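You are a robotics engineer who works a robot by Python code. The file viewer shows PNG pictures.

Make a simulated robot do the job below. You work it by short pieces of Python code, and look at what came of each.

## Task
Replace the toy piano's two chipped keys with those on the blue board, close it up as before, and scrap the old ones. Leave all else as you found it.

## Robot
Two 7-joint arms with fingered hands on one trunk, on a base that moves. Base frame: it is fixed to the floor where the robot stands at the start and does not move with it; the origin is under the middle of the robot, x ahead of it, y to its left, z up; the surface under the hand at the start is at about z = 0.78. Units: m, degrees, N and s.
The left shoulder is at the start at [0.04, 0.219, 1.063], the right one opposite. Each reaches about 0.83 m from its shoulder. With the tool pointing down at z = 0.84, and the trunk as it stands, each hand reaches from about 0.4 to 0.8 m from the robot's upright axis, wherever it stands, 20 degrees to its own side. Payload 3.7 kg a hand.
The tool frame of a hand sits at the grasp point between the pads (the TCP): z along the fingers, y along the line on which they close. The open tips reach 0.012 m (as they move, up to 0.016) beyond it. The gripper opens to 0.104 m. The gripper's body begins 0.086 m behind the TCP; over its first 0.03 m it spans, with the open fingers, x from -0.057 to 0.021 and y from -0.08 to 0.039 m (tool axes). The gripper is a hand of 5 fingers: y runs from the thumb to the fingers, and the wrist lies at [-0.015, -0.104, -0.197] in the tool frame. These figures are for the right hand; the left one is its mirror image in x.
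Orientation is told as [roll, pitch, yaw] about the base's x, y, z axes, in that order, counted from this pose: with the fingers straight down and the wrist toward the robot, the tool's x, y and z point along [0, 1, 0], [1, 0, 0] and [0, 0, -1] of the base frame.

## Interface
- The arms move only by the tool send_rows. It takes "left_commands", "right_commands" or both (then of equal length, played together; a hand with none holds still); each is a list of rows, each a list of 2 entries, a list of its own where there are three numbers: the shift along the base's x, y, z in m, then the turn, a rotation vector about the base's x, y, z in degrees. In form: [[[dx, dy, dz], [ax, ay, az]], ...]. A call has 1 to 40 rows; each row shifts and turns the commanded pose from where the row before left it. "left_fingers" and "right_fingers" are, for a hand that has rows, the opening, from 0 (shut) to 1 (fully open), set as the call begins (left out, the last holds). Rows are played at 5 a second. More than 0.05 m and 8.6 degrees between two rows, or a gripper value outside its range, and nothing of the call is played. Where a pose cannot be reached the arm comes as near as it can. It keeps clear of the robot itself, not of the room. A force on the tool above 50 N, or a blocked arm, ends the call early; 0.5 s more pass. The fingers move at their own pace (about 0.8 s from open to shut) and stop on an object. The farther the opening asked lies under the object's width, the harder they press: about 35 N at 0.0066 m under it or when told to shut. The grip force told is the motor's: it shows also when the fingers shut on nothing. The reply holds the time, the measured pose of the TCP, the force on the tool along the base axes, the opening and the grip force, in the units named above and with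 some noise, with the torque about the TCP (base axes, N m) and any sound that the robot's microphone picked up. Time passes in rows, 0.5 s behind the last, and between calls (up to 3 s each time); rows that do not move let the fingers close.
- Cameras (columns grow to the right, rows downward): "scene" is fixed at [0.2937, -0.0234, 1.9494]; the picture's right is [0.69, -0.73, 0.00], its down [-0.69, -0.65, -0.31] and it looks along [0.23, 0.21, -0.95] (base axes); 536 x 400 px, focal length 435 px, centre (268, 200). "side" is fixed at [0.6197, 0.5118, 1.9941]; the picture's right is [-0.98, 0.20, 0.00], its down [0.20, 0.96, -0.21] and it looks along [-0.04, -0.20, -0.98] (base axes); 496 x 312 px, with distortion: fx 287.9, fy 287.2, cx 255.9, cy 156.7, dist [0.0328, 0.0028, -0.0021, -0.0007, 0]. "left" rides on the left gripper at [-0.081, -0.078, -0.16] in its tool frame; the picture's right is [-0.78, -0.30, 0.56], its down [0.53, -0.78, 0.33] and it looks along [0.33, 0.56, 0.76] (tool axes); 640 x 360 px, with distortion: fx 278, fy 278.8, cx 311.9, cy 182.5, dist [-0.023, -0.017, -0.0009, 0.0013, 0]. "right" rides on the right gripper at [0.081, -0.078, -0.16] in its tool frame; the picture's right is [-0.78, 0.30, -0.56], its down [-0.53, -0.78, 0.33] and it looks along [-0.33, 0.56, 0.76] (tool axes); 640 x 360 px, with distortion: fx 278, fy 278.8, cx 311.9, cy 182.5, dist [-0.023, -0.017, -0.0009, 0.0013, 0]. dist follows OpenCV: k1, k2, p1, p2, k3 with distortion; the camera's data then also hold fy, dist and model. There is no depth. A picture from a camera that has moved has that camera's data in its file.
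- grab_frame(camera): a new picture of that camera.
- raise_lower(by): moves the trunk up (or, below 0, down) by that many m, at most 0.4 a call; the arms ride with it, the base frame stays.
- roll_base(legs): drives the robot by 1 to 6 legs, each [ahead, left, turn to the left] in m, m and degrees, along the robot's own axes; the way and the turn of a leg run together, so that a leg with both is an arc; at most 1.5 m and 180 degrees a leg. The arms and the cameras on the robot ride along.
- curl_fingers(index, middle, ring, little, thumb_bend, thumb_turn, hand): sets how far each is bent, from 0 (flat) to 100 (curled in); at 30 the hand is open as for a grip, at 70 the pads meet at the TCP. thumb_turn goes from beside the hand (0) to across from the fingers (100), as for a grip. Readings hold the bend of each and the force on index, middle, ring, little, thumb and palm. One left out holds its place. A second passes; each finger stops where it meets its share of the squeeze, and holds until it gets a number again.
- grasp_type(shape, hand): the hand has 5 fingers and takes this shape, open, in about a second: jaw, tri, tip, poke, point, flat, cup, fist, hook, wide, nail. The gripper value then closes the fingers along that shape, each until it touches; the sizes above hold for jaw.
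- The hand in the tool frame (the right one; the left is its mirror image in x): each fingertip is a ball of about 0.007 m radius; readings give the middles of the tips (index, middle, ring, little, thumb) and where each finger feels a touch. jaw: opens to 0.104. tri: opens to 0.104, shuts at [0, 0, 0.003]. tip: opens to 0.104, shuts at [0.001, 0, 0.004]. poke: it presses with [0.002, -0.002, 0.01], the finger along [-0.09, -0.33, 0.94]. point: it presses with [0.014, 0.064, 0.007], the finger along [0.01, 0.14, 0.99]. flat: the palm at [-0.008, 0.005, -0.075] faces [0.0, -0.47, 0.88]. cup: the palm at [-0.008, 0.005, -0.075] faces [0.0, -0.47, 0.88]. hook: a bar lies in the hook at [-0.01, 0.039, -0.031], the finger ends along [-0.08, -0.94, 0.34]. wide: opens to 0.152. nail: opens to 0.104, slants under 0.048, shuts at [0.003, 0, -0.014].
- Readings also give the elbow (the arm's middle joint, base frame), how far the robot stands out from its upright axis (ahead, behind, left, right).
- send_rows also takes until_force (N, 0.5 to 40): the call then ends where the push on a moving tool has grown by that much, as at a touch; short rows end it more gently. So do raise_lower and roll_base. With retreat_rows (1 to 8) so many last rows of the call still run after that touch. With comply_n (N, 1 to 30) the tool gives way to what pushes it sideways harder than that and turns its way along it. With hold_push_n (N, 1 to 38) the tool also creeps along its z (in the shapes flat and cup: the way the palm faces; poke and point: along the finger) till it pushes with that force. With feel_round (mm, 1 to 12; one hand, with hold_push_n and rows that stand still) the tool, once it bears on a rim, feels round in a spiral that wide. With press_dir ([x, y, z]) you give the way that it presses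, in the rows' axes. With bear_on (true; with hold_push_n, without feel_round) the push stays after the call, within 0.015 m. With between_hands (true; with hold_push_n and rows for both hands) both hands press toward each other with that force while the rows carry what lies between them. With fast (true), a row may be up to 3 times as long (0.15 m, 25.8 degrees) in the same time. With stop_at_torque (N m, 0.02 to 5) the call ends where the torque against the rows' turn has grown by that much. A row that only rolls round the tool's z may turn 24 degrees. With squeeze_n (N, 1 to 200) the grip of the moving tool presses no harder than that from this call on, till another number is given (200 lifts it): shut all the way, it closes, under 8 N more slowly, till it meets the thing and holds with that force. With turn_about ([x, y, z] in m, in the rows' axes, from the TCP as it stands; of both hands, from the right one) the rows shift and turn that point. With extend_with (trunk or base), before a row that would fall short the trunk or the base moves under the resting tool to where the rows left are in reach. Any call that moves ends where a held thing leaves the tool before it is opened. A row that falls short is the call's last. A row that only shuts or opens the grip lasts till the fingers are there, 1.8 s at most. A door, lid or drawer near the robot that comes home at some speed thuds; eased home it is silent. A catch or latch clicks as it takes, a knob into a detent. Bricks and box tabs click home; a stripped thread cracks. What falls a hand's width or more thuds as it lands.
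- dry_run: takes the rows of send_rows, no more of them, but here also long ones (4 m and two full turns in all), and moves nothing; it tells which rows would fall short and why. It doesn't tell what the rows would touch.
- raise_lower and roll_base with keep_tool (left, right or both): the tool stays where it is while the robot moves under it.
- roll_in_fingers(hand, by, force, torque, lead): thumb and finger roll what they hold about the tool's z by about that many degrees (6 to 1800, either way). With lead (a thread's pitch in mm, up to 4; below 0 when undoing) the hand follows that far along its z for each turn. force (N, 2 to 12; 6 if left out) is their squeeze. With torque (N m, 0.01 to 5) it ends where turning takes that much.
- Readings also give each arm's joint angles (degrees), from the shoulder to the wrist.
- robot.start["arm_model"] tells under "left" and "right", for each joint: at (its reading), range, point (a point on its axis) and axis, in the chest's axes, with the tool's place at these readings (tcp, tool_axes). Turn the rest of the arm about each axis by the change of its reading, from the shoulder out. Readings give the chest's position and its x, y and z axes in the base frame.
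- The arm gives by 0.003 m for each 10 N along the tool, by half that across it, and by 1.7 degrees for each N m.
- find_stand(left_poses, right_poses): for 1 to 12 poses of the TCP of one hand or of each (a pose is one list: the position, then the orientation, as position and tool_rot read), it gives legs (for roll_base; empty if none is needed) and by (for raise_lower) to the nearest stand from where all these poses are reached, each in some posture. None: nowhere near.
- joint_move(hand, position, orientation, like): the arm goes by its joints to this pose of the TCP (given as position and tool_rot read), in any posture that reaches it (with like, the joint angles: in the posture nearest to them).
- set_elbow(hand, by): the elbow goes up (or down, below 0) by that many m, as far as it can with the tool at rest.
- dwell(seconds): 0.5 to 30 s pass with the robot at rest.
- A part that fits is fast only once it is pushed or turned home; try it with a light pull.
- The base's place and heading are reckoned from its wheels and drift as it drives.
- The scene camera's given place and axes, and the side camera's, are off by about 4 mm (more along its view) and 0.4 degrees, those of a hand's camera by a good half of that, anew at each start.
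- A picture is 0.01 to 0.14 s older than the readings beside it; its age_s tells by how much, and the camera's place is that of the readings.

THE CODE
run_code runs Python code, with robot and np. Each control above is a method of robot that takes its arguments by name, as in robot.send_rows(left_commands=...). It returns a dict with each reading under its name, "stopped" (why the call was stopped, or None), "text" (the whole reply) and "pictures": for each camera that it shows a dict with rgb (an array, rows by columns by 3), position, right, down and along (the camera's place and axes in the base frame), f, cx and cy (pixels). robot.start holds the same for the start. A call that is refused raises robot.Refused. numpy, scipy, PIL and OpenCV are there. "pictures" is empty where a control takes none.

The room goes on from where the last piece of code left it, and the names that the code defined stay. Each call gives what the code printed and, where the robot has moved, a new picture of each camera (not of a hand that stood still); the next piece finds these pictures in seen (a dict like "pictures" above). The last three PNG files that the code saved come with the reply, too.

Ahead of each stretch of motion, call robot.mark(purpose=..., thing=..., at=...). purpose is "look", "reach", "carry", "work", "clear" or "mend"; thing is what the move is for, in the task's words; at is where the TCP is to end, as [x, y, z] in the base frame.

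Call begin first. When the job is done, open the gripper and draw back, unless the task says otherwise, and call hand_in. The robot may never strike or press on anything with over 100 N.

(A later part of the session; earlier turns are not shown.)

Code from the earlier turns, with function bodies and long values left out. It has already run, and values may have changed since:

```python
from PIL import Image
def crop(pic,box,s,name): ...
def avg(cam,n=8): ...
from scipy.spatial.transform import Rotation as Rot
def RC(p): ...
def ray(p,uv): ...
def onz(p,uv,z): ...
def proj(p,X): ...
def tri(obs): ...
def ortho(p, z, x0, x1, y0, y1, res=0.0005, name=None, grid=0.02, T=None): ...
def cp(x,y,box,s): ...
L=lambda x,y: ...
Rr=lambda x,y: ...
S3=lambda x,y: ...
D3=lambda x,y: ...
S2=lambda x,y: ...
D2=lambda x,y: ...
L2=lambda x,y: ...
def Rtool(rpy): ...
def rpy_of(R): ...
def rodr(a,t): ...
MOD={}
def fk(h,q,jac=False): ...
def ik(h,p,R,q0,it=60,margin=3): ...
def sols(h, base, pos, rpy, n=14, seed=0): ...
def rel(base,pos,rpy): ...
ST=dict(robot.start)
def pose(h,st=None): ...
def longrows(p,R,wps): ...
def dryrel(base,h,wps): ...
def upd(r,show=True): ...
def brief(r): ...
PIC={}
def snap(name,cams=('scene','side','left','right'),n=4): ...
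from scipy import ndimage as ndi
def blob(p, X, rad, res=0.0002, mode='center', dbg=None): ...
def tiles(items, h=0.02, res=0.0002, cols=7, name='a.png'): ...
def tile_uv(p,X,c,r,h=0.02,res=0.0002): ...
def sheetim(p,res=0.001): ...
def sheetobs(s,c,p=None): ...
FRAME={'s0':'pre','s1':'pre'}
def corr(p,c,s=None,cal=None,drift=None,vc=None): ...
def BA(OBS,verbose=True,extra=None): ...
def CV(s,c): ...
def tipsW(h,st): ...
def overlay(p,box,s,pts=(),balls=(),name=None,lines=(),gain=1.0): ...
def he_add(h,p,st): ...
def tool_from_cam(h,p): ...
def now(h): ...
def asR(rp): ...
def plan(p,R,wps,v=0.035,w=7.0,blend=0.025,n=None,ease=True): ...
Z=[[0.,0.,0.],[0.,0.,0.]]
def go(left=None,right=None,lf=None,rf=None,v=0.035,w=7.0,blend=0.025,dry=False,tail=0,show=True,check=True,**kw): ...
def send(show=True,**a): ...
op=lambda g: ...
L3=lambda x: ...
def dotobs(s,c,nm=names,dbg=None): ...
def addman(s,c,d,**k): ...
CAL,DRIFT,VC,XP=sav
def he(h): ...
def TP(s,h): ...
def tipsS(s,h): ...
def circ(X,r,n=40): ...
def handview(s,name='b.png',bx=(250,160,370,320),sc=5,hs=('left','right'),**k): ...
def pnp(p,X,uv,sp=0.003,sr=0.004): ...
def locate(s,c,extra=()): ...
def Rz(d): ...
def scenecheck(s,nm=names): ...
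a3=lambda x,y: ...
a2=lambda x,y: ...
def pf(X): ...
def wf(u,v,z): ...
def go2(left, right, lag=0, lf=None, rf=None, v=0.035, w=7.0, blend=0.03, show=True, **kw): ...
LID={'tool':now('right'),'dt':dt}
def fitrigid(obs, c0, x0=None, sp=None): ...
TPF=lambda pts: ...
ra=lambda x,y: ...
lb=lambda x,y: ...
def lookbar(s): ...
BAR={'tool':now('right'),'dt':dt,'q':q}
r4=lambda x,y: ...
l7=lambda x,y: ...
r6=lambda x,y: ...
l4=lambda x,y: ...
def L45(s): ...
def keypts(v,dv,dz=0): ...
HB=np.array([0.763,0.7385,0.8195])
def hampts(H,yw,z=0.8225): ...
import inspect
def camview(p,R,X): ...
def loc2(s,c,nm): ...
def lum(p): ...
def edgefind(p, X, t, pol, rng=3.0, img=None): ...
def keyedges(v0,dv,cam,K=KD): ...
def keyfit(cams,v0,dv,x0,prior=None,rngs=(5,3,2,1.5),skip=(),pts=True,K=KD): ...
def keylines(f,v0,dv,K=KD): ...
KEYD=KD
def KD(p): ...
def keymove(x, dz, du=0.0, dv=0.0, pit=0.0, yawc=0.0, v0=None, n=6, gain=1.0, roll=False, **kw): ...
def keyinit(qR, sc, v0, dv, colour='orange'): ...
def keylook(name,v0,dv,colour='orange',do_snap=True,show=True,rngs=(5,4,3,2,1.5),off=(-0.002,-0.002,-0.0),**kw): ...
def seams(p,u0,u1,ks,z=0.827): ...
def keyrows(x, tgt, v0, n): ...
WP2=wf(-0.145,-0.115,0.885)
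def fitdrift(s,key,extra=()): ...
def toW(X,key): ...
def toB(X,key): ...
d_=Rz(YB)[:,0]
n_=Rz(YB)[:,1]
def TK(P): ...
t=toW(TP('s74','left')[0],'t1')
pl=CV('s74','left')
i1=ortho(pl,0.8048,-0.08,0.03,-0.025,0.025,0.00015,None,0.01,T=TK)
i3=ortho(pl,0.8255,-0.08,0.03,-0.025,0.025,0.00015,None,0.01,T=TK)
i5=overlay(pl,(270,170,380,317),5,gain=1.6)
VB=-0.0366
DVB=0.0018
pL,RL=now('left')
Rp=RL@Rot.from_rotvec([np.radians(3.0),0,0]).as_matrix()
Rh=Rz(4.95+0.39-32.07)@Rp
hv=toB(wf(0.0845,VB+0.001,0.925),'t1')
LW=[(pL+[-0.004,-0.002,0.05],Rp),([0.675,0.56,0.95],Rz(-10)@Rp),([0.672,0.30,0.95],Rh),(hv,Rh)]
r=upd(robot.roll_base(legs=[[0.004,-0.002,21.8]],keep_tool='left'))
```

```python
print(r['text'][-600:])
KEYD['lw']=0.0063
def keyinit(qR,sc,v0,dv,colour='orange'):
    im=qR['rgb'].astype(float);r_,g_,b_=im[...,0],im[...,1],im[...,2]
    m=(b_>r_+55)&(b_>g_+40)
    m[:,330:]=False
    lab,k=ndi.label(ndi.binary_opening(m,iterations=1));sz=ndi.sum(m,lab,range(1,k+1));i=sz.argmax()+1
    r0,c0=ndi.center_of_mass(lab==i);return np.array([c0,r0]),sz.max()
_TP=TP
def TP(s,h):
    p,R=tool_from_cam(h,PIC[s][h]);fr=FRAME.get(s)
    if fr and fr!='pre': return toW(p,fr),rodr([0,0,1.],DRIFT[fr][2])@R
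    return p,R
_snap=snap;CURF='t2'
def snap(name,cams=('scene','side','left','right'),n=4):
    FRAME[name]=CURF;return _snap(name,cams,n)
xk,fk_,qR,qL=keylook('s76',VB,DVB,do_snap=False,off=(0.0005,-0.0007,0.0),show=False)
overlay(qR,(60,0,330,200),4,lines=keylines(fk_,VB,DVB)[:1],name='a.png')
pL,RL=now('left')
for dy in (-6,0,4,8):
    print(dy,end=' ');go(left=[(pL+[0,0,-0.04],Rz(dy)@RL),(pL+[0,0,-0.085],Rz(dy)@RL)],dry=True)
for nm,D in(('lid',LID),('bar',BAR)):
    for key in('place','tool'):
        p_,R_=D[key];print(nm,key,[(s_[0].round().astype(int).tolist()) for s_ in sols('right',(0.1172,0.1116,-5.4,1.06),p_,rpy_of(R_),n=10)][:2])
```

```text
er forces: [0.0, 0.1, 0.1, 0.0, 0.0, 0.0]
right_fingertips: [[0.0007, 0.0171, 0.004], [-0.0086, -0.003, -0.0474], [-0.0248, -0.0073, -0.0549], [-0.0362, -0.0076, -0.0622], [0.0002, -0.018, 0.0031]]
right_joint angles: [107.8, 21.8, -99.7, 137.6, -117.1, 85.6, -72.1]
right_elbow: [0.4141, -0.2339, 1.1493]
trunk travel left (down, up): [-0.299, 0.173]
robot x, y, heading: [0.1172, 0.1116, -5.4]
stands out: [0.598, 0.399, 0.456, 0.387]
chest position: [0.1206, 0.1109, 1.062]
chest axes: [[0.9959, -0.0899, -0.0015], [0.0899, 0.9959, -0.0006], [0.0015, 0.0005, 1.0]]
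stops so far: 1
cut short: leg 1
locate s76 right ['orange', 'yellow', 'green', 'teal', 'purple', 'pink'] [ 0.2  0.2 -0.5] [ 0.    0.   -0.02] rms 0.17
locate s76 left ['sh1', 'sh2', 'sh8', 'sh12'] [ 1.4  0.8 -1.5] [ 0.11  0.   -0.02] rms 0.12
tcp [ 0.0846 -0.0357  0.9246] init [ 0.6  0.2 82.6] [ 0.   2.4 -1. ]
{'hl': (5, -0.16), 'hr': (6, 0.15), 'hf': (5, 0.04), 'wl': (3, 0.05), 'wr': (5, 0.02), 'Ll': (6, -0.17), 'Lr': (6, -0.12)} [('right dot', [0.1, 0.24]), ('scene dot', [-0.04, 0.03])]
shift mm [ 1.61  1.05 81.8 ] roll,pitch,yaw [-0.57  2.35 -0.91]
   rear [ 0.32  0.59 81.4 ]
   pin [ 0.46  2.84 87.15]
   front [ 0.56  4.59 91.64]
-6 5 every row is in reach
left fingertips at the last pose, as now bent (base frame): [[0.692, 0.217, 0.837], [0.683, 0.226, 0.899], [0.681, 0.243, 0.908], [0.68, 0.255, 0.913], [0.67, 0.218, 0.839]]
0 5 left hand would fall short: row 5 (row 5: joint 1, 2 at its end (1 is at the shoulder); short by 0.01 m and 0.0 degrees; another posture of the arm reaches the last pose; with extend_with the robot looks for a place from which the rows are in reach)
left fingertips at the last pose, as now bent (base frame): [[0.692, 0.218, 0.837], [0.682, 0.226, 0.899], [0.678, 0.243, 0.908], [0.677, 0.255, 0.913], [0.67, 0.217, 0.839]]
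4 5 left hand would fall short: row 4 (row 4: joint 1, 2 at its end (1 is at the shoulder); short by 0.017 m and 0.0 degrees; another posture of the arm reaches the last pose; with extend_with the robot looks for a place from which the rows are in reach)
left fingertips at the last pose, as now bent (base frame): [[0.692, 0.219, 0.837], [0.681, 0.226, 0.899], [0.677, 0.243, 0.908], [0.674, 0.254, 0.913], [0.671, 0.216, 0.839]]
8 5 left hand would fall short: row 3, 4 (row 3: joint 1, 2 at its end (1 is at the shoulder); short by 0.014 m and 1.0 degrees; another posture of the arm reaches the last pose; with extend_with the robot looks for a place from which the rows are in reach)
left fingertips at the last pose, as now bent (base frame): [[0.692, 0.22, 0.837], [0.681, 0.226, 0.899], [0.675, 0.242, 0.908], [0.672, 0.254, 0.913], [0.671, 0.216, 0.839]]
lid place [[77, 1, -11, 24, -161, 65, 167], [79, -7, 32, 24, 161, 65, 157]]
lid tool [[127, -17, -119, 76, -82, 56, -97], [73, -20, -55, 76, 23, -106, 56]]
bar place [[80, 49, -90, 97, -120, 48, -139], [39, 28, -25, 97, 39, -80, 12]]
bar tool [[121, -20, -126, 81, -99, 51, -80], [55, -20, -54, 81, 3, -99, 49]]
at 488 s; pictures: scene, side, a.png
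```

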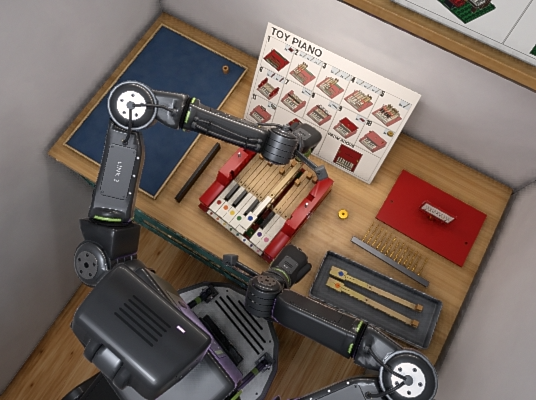

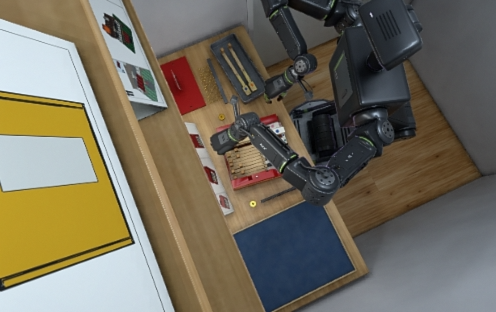

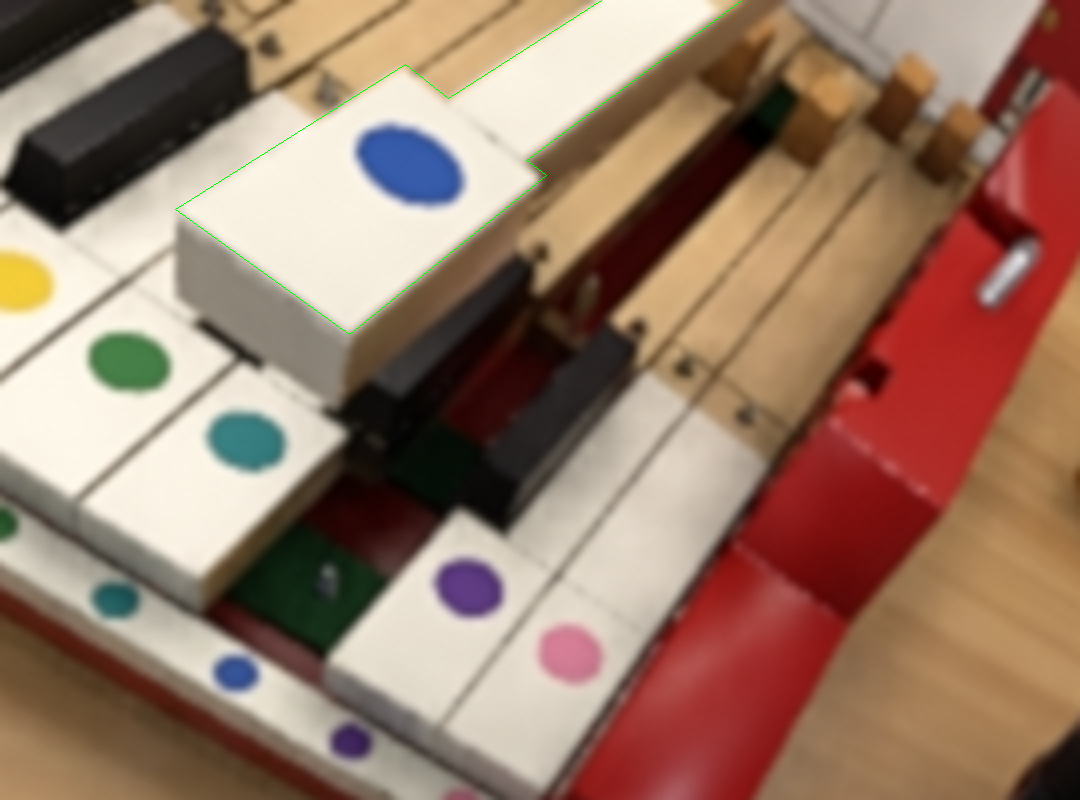

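```python
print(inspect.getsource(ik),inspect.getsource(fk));print(MOD['left']['rng'])
def margin(h,base,pos,R,q0,lim=None):
    Rb=rodr([0,0,1.],np.radians(base[2]));c=np.array([base[0],base[1],base[3]]);p=Rb.T@(np.array(pos)-c);Rl=Rb.T@R
    rng=MOD[h]['rng']
    from scipy.optimize import minimize
    def cons(x):
        f=fk(h,x[:7]);return np.r_[(f[0]-p)*100,Rot.from_matrix(f[1]@Rl.T).as_rotvec()*10]
    r=minimize(lambda x:-x[7]*0.1,np.r_[q0,0],constraints=[{'type':'eq','fun':cons},{'type':'ineq','fun':lambda x:np.r_[x[:7]-rng[:,0]-x[7],rng[:,1]-x[:7]-x[7]]}],bounds=[(q-45,q+45) for q in q0]+[(-30,15)],method='SLSQP',options=dict(maxiter=200))
    return r.x[7],r.x[:7],np.abs(cons(r.x)).max()
q0=np.array(ST['left_joint angles'])
for cz in (1.062,1.0,0.96,0.92,0.88):
    out=[]
    for z_ in (0.885,0.842):
        for dy in (0,5):
            m,q,e=margin('left',(0.1172,0.1116,-5.4,cz),[pL[0],pL[1],z_],Rz(dy)@RL,q0);out.append((z_,dy,round(m,1),round(e,3)))
    print(cz,out,q.round())
```

```text
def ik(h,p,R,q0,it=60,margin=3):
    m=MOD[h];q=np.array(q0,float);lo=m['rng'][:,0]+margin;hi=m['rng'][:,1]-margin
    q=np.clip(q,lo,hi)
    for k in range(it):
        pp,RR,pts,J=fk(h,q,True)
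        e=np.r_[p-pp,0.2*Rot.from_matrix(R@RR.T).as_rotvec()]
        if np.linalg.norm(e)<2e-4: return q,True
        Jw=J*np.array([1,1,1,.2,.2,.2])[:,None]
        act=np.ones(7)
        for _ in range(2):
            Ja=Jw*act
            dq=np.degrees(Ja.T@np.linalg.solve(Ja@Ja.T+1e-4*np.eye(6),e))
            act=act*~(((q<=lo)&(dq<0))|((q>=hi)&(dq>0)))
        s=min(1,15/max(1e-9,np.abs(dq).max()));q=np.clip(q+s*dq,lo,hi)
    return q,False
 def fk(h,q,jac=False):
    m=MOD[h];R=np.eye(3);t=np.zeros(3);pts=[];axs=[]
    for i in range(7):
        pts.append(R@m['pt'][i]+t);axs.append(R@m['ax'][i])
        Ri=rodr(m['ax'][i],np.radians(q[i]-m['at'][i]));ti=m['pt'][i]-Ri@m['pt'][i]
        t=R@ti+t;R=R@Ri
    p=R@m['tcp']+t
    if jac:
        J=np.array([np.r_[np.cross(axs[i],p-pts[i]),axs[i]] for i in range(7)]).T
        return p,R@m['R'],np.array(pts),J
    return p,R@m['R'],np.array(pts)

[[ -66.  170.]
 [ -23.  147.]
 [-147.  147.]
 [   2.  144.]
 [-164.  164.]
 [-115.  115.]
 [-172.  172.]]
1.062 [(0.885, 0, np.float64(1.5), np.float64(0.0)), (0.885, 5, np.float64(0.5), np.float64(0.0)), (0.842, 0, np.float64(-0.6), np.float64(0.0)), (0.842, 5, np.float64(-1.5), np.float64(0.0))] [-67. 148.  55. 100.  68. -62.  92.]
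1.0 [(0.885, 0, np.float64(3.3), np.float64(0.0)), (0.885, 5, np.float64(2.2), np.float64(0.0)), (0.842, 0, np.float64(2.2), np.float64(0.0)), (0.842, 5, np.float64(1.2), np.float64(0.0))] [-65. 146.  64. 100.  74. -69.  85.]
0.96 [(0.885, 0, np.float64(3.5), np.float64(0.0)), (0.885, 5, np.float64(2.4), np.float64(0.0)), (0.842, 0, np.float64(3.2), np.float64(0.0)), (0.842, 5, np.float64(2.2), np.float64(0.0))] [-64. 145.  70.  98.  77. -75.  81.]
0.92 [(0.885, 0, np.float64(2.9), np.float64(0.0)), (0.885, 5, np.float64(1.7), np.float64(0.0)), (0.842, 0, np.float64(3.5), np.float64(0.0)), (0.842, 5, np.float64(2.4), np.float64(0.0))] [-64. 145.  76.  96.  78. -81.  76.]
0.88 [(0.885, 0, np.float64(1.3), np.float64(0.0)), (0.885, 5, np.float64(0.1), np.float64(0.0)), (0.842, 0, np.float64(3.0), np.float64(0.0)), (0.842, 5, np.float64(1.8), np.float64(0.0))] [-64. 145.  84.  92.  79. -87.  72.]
at 488 s; pictures: none, as the robot has not moved
```

```python
r=upd(robot.raise_lower(by=-0.08,keep_tool='both'))
print(ST['chest position'])
xk,fk_,qR,qL=keylook('s77',VB,DVB,off=(0.0005,-0.0007,0.0),show=False)
pL,RL=now('left')
for dy in (-4,0,5):
    print(dy,end=' ');go(left=[(pL+[0,0,-0.04],Rz(dy)@RL),(pL+[0,0,-0.085],Rz(dy)@RL)],dry=True)
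go(right=[(toB(WP2,CURF),Rtool([0,0,15]))],dry=True)
```

```text
t 490.0 stopped: None
  left [0.6827, 0.2179, 0.9264] [0.2, 2.8, 5.4] F [0.2, 0.1, -0.2] T [0.03, -0.07, 0.04] gap 0.0088 gf 17.9 ff [18.4, 0.0, 0.0, 0.1, 18.4, 0.0] 
     q [-53.1, 146.7, 65.3, 94.1, 88.0, -72.2, 69.8] el [0.4172, 0.4626, 1.141]
  right [0.4503, 0.0669, 0.8854] [0.1, 0.1, 6.4] F [-0.4, 0.4, -0.2] T [0.03, -0.01, 0.0] gap 0.0204 gf 0.1 ff [0.1, 0.0, 0.0, 0.0, 0.1, 0.0] 
     q [116.5, 24.4, -89.2, 133.7, -101.2, 87.2, -80.2] el [0.3915, -0.2474, 1.1136]
  > left_touch: [[-0.0009, 0.0067, 0.003], -, -, -, [0.0006, -0.0067, 0.0031]]
  > stops so far: 1
[0.1194, 0.1106, 0.9831]
locate s77 right ['orange', 'yellow', 'green', 'teal', 'purple', 'pink'] [ 0.8 -0.1 -0. ] [-0.04 -0.02  0.04] rms 0.15
locate s77 left ['sh1', 'sh2', 'sh8', 'sh12'] [ 1.3  1.1 -1.2] [ 0.07 -0.01 -0.01] rms 0.13
tcp [ 0.0855 -0.0363  0.9245] init [ 1.5 -0.4 82.5] [ 0.   2.3 -1. ]
{'hl': (4, -0.16), 'hr': (6, 0.16), 'hf': (5, 0.02), 'wl': (3, -0.06), 'wr': (6, 0.06), 'Ll': (6, -0.14), 'Lr': (6, -0.14)} [('right dot', [0.09, 0.2]), ('scene dot', [0.28, 0.16])]
shift mm [ 2.17  0.54 81.44] roll,pitch,yaw [-0.34  2.38 -0.81]
   rear [ 0.87  0.22 81.03]
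   pin [ 1.    2.21 86.86]
   front [ 1.11  3.76 91.41]
-4 5 every row is in reach
left fingertips at the last pose, as now bent (base frame): [[0.692, 0.217, 0.837], [0.682, 0.226, 0.899], [0.68, 0.243, 0.908], [0.679, 0.255, 0.913], [0.67, 0.218, 0.839]]
0 5 every row is in reach
left fingertips at the last pose, as now bent (base frame): [[0.692, 0.218, 0.837], [0.682, 0.226, 0.899], [0.678, 0.243, 0.908], [0.677, 0.255, 0.913], [0.67, 0.217, 0.839]]
5 5 every row is in reach
left fingertips at the last pose, as now bent (base frame): [[0.692, 0.219, 0.837], [0.681, 0.226, 0.899], [0.676, 0.242, 0.908], [0.673, 0.254, 0.913], [0.671, 0.216, 0.839]]
4 every row is in reach
right fingertips at the last pose, as now bent (base frame): [[0.476, 0.126, 0.88], [0.459, 0.112, 0.931], [0.46, 0.096, 0.939], [0.461, 0.085, 0.946], [0.443, 0.117, 0.881]]
at 490 s; pictures: scene, side
```

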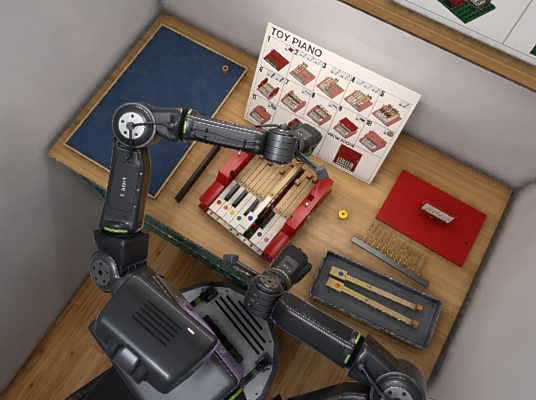

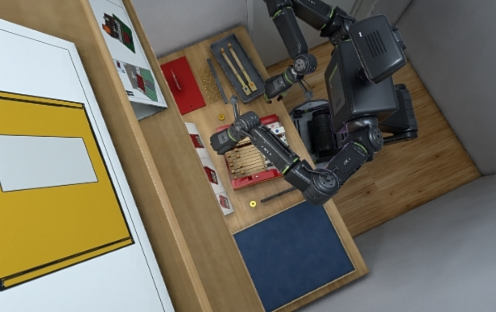

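```python
a,x1=keyrows(xk,(0.0012,0.0,0.040,2.8,0.0),VB,7)
b=plan(*now('right'),[(toB(wf(-0.145,-0.12,0.885),CURF),Rtool([0,0,15]))],n=7)
r=send(left_commands=a,right_commands=b,show=False)
print(ST['left_position'],ST['left_tool_rot'],ST['left_contact_force'],ST['left_finger_gap'])
xk,fk_,qR,qL=keylook('s78',VB,DVB,off=(0.0005,-0.0002,0.0))
print(' R',seams(qR,-0.035,0.0,[1,2,3,4,5,8,9]),' L',seams(qL,0.015,0.035,[1,2,3,4,5,8,9]))
```

```text
[0.6797, 0.216, 0.8835] [0.1, 3.3, 6.2] [-0.5, -0.2, 0.5] 0.0088
locate s78 right ['red', 'orange', 'yellow', 'green', 'teal', 'purple', 'pink', 'sh9'] [0.5 0.1 0.4] [ 0.02  0.07 -0.06] rms 0.28
locate s78 left ['sh0', 'sh1', 'sh2', 'sh8', 'sh12'] [ 1.5  0.3 -1.3] [ 0.13 -0.02  0.01] rms 0.15
tcp [ 0.0831 -0.0373  0.8826] init [-0.9 -0.9 40.6] [ 0.   2.7 -0.3]
{'hl': (5, -0.23), 'hr': (6, 0.11), 'hf': (5, -0.07), 'wl': (6, 0.07), 'wr': (6, 0.1), 'ww': (3, -0.14), 'll': (6, -0.17), 'Ll': (5, -0.01), 'Lr': (6, -0.13)} [('right dot', [0.12, 0.14]), ('right hole', [0.12, -0.24]), ('scene dot', [0.1, 0.14])]
shift mm [-0.64 -0.71 39.94] roll,pitch,yaw [-0.46  2.81 -0.16]
   rear [-2.17 -0.99 39.46]
   pin [-2.   -0.56 46.34]
   front [-1.87 -0.23 51.7 ]
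 R {1: -0.08, 2: -0.46, 3: -0.18, 4: 0.18, 5: 0.42, 8: 1.36, 9: 1.61}  L {1: -0.15, 2: -0.34, 3: -0.15, 4: 0.24, 8: 1.55, 9: 1.86}
at 492 s; pictures: scene, right, left, side, a.png, b.png
```

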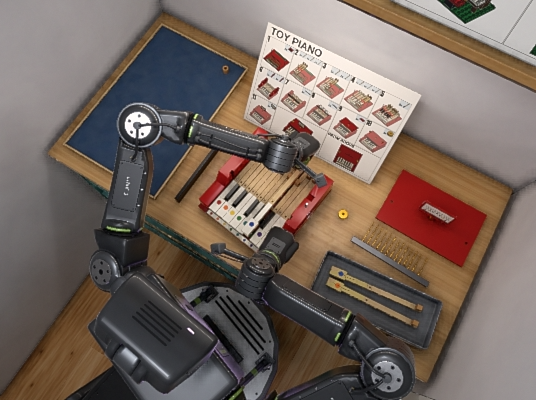

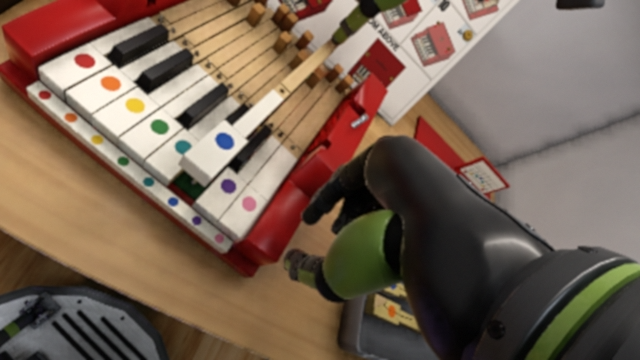

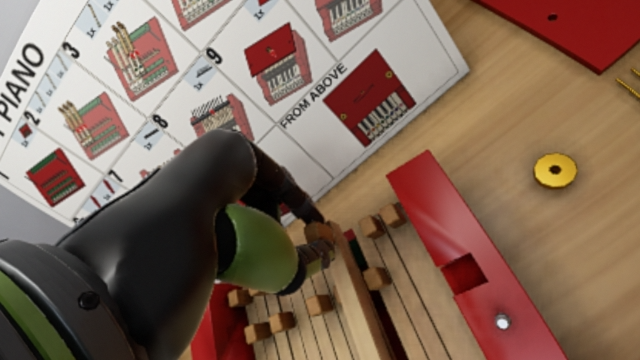

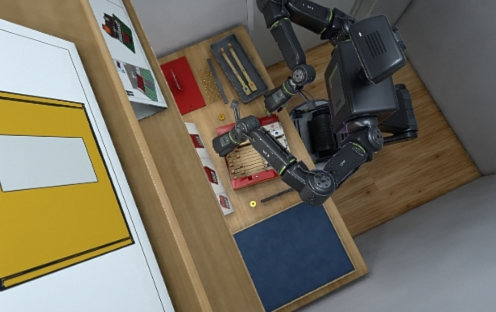

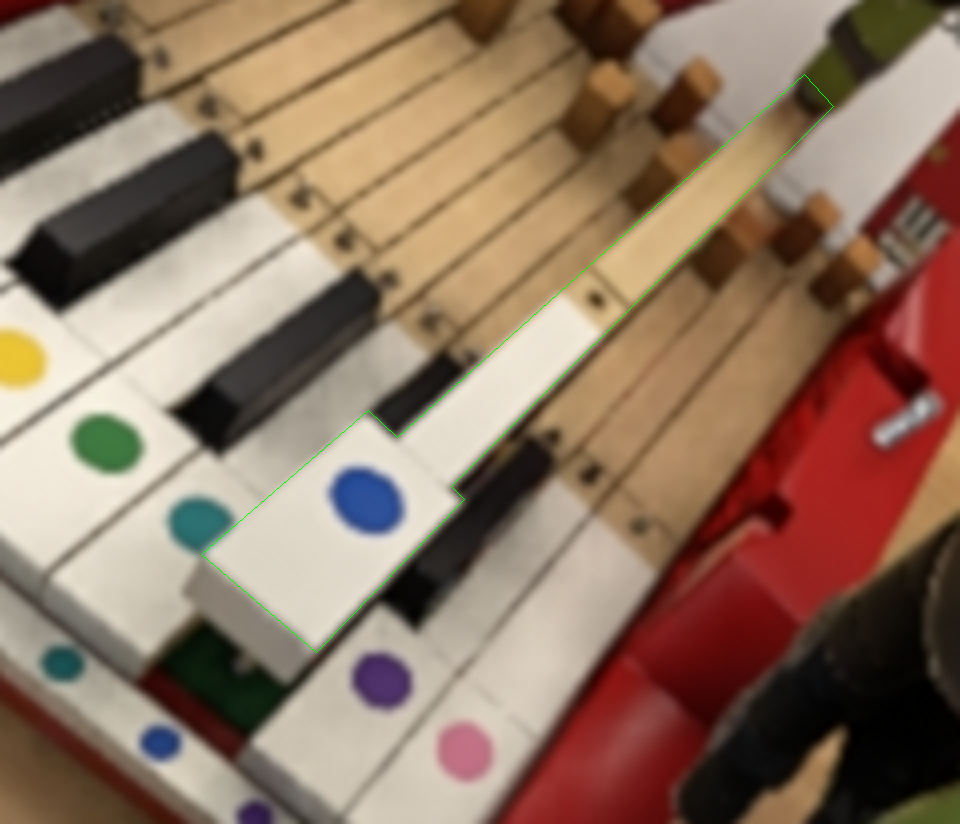

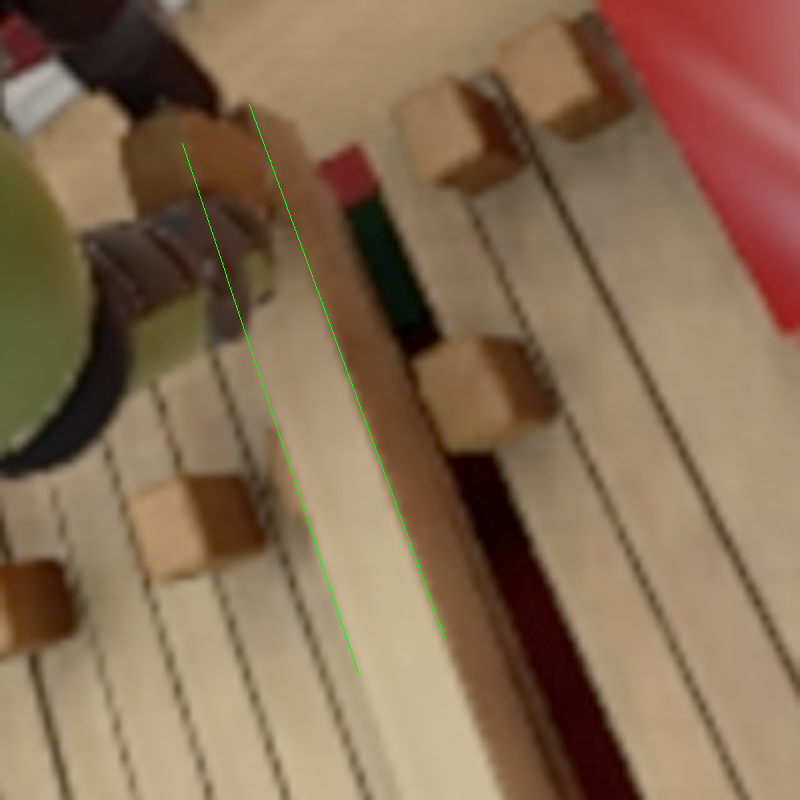

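```python
a,x1=keyrows(xk,(0.0002,0.0001,0.0205,1.2,0.0),VB,8)
r=send(left_commands=a,show=False)
print(ST['left_position'],ST['left_tool_rot'],ST['left_contact_force'],ST['left_finger_gap'])
xk,fk_,qR,qL=keylook('s79',VB,DVB,off=(0.0005,-0.0002,0.0))
```

```text
[0.6812, 0.2175, 0.8655] [0.0, 1.8, 6.1] [-0.3, -0.3, 0.0] 0.0086
locate s79 right ['red', 'orange', 'yellow', 'green', 'teal', 'pink', 'sh9'] [0.4 0.2 0.8] [-0.01  0.07 -0.08] rms 0.17
locate s79 left ['sh0', 'sh1', 'sh8', 'sh12'] [-0.1  0.7 -1.3] [-0.02 -0.01  0.05] rms 0.10
tcp [ 0.0849 -0.0359  0.8629] init [ 0.9  0.5 20.9] [0.  2.3 3. ]
{'hl': (6, 0.09), 'hr': (6, -0.09), 'hf': (5, 0.03), 'wl': (6, 0.18), 'wr': (6, 0.15), 'ww': (3, -0.06), 'll': (6, 0.06), 'Ll': (6, -0.14), 'Lr': (7, -0.08)} [('right dot', [-0.1, -0.08]), ('right hole', [-0.22, 0.17]), ('scene dot', [0.05, 0.05])]
shift mm [ 0.97  0.1  20.02] roll,pitch,yaw [-0.36  2.51  2.89]
   rear [-0.41  0.4  19.59]
   pin [-0.09 -6.66 25.76]
   front [  0.15 -12.16  30.57]
at 494 s; pictures: scene, left, side, a.png, b.png
```

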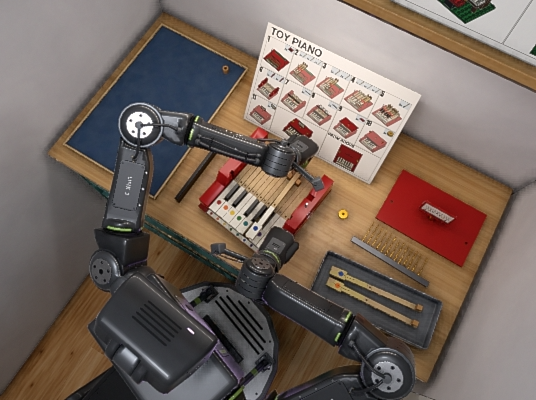

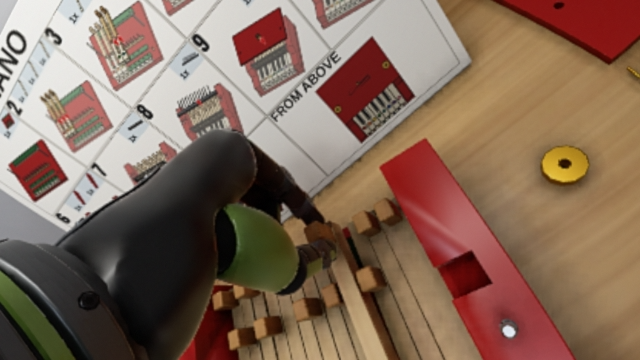

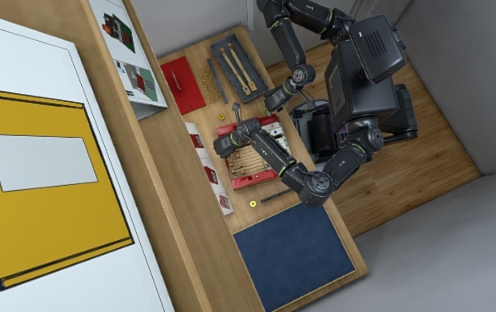

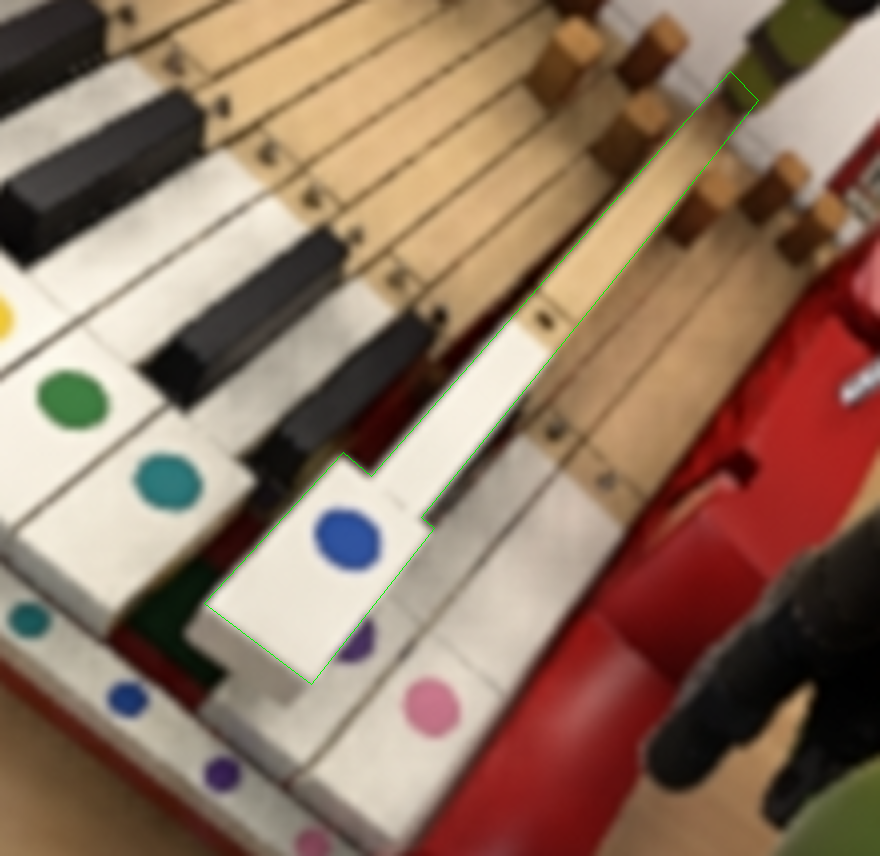

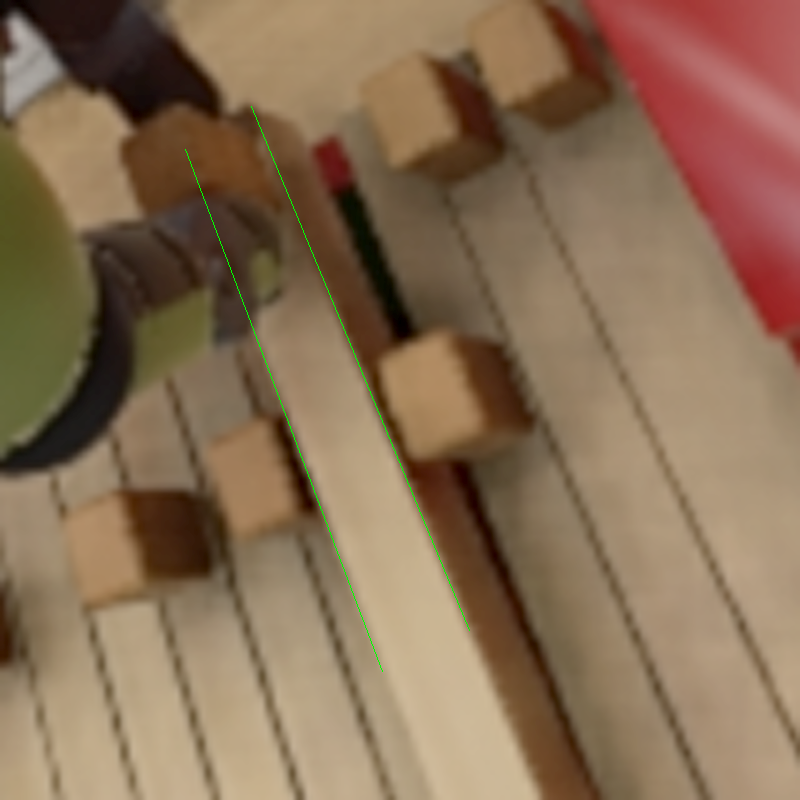

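```python
a,x1=keyrows(xk,(0.0005,0.0,0.0202,np.degrees(xk[4])-0.4,-0.5),VB,9)
r=send(left_commands=a,show=False)
print(ST['left_position'],ST['left_tool_rot'],ST['left_contact_force'],ST['left_finger_gap'])
xk,fk_,qR,qL=keylook('s80',VB,DVB,off=(0.0005,-0.0002,0.0))
```

```text
[0.6797, 0.2174, 0.8664] [0.3, 1.3, 2.9] [0.5, -0.1, 1.0] 0.0086
locate s80 right ['red', 'orange', 'yellow', 'green', 'teal', 'purple', 'pink', 'sh9'] [0.3 0.  1. ] [ 0.01  0.09 -0.08] rms 0.28
locate s80 left ['sh0', 'sh1', 'sh2', 'sh8', 'sh12'] [ 1.2 -0.6 -0.4] [ 0.08 -0.02  0.  ] rms 0.11
tcp [ 0.0842 -0.0359  0.8641] init [ 0.2  0.5 22.1] [0.  1.8 0.4]
{'hl': (6, -0.16), 'hr': (6, -0.07), 'hf': (5, 0.03), 'wl': (6, 0.16), 'wr': (6, 0.13), 'ww': (3, -0.04), 'll': (6, -0.05), 'Ll': (6, -0.15), 'Lr': (6, -0.15)} [('right dot', [0.0, 0.03]), ('right hole', [-0.1, -0.07]), ('scene dot', [0.14, 0.1])]
shift mm [ 0.52 -0.34 21.93] roll,pitch,yaw [-0.63  1.73  0.21]
   rear [-0.41 -0.64 21.63]
   pin [-0.35 -1.14 25.87]
   front [-0.3  -1.52 29.17]
at 496 s; pictures: scene, left, side, a.png, b.png
```

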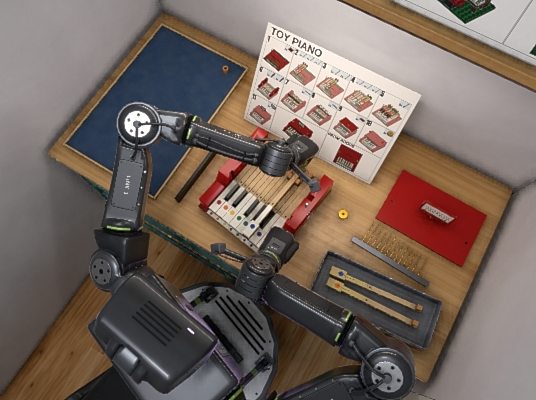

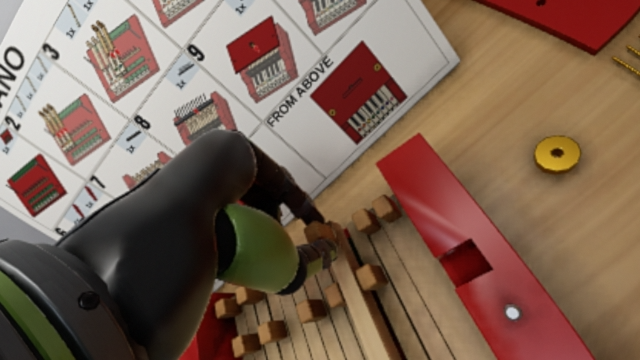

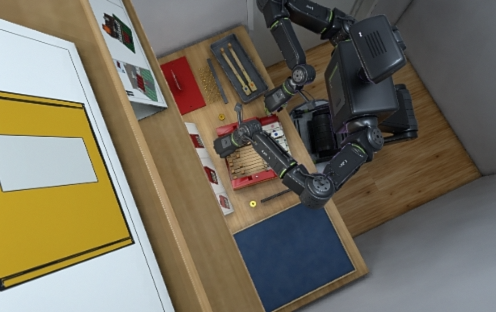

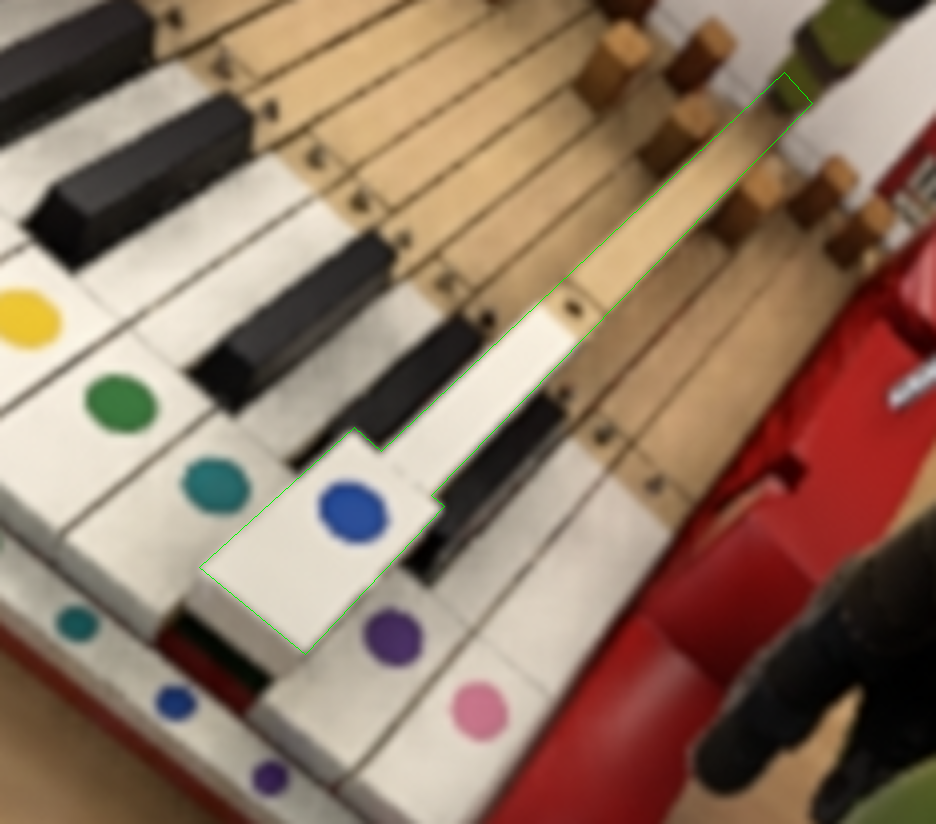

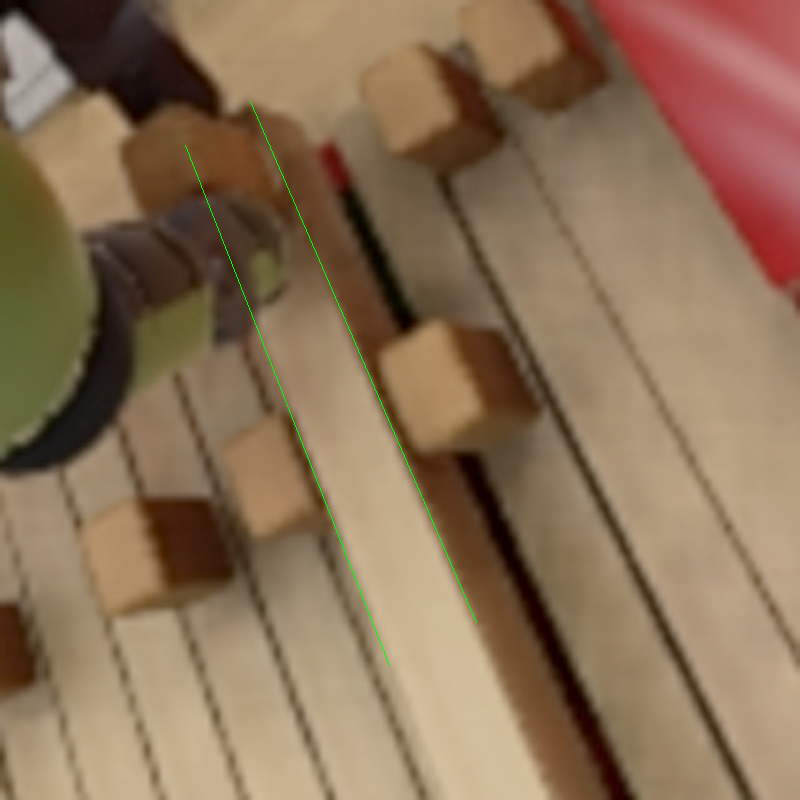

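```python
a,x1=keyrows(xk,(0.0004,0.0003,0.0200,np.degrees(xk[4]),-0.35),VB,4)
r=send(left_commands=a,show=False)
print(ST['left_position'],ST['left_tool_rot'],ST['left_contact_force'],ST['left_finger_gap'])
xk,fk_,qR,qL=keylook('s81',VB,DVB,off=(0.0005,-0.0002,0.0))
print(' R',seams(qR,-0.035,0.0,[1,2,3,4,5,8,9]),' L',seams(qL,0.015,0.035,[1,2,3,4,5,8,9]))
```

```text
[0.682, 0.2186, 0.8639] [0.2, 1.3, 2.4] [0.0, 0.1, -0.5] 0.0085
locate s81 right ['red', 'orange', 'yellow', 'green', 'teal', 'purple', 'pink', 'sh9'] [0.4 0.  0.9] [ 0.04  0.1  -0.05] rms 0.26
locate s81 left ['sh0', 'sh1', 'sh2', 'sh8', 'sh12'] [ 0.7  1.6 -0.8] [ 0.09 -0.04  0.08] rms 0.17
tcp [ 0.0845 -0.0357  0.8622] init [ 0.5  0.7 20.2] [ 0.  -0.9 -0.6]
{'hl': (6, -0.1), 'hr': (6, 0.19), 'hf': (5, -0.07), 'wl': (6, 0.2), 'wr': (6, 0.19), 'ww': (3, -0.14), 'll': (6, -0.13), 'Ll': (6, -0.09), 'Lr': (7, -0.12)} [('right dot', [0.16, 0.1]), ('right hole', [-0.08, -0.08]), ('scene dot', [0.06, 0.17])]
shift mm [ 0.02  0.21 19.62] roll,pitch,yaw [-0.31 -0.35 -0.71]
   rear [ 0.21 -0.09 19.68]
   pin [ 0.22  1.66 18.82]
   front [ 0.23  3.03 18.15]
code91:8: RuntimeWarning: Mean of empty slice
  pr=np.nanmean(L,1)
 R {1: -0.1, 2: -0.43, 3: -0.27, 4: 0.03, 5: 0.2, 8: 1.03, 9: 1.35}  L {1: -0.3, 2: -0.44, 3: -0.23, 4: -0.02, 5: -0.19, 8: 0.7, 9: 1.33}
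at 497 s; pictures: scene, side, a.png, b.png
```

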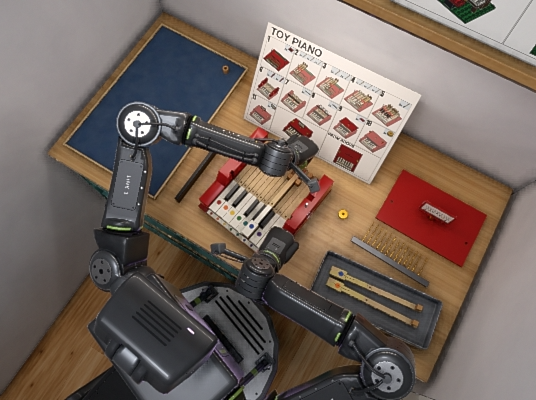

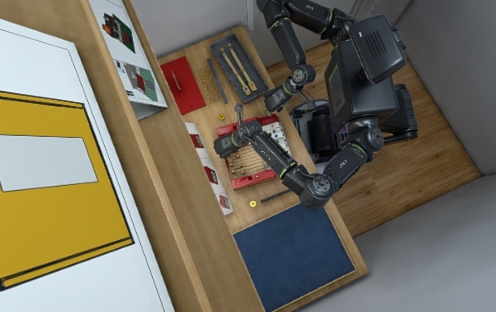

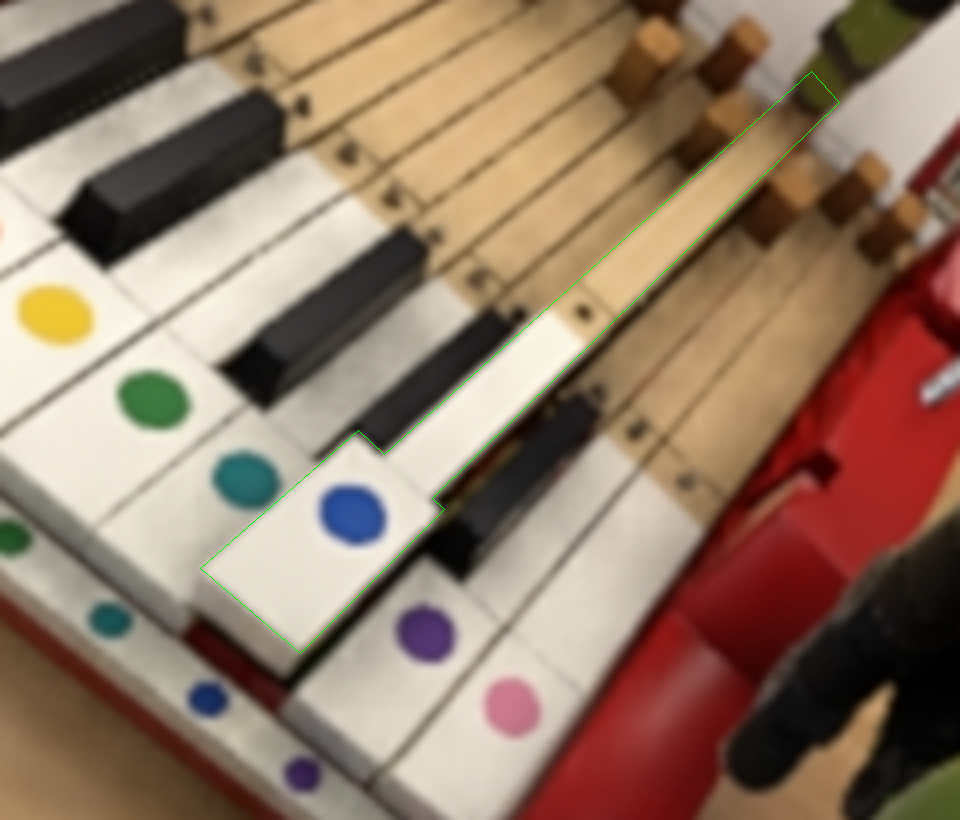

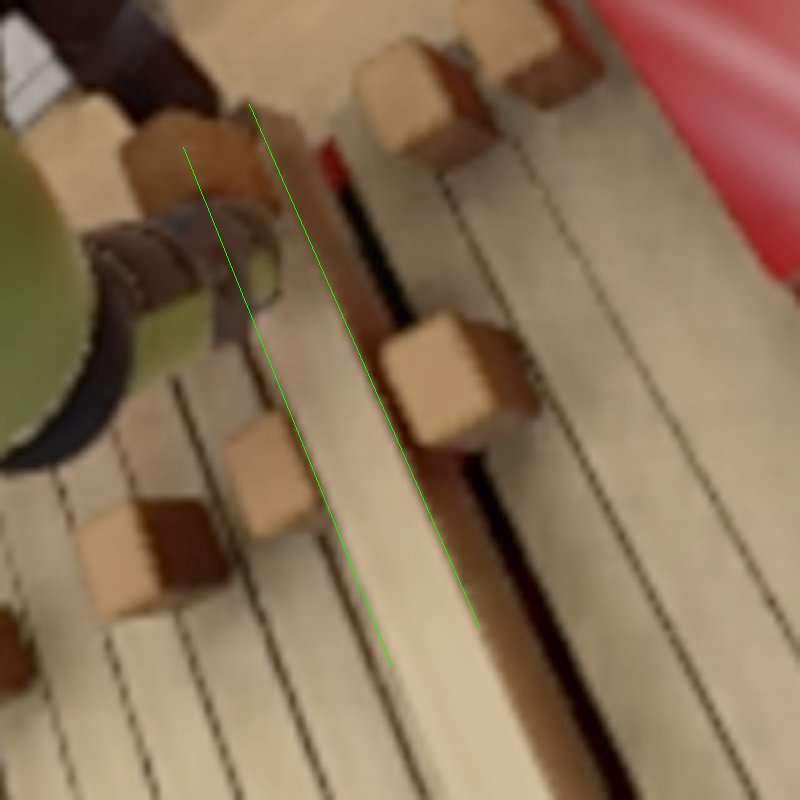

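```python
a,x1=keyrows(xk,(0.0002,0.0,0.0195,0.6,0.15),VB,3)
b,x2=keyrows(x1,(0.0002,0.0,0.0115,0.6,0.15),VB,6)
r=send(left_commands=a+b,until_force=4,show=False)
print(r['stopped'],ST['left_position'],ST['left_tool_rot'],ST['left_contact_force'],ST['left_finger_gap'])
xk,fk_,qR,qL=keylook('s82',VB,DVB,off=(0.0005,-0.0002,0.0))
```

```text
stopped in row 9 (left hand): the force on the tool changed by as much as was asked; the commanded pose now lies on the row's line, as far along as the tool got [0.6801, 0.2177, 0.8596] [-0.2, 2.3, 3.0] [1.3, 0.1, 1.7] 0.0085
locate s82 right ['red', 'orange', 'yellow', 'green', 'teal', 'purple', 'pink', 'sh9'] [ 0.4 -0.   0.9] [ 0.03  0.11 -0.05] rms 0.27
locate s82 left ['sh1', 'sh2', 'sh8', 'sh12'] [1.4 1.2 0.8] [ 0.2  -0.06 -0.01] rms 0.24
tcp [ 0.0834 -0.036   0.8572] init [-0.6  0.4 15.2] [ 0.   0.2 -0.2]
{'hl': (6, -0.14), 'hr': (6, 0.08), 'hf': (5, -0.01), 'wl': (6, 0.2), 'wr': (6, 0.18), 'ww': (3, -0.25), 'll': (6, -0.17), 'Ll': (6, -0.15), 'Lr': (7, -0.24)} [('right dot', [0.07, 0.14]), ('right hole', [-0.17, -0.1]), ('scene dot', [0.17, 0.18])]
shift mm [-0.93  0.21 14.49] roll,pitch,yaw [-0.45  0.65 -0.25]
   rear [-1.29 -0.08 14.37]
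   pin [-1.28  0.56 15.97]
   front [-1.27  1.05 17.21]
at 500 s; pictures: scene, left, side, a.png, b.png
```

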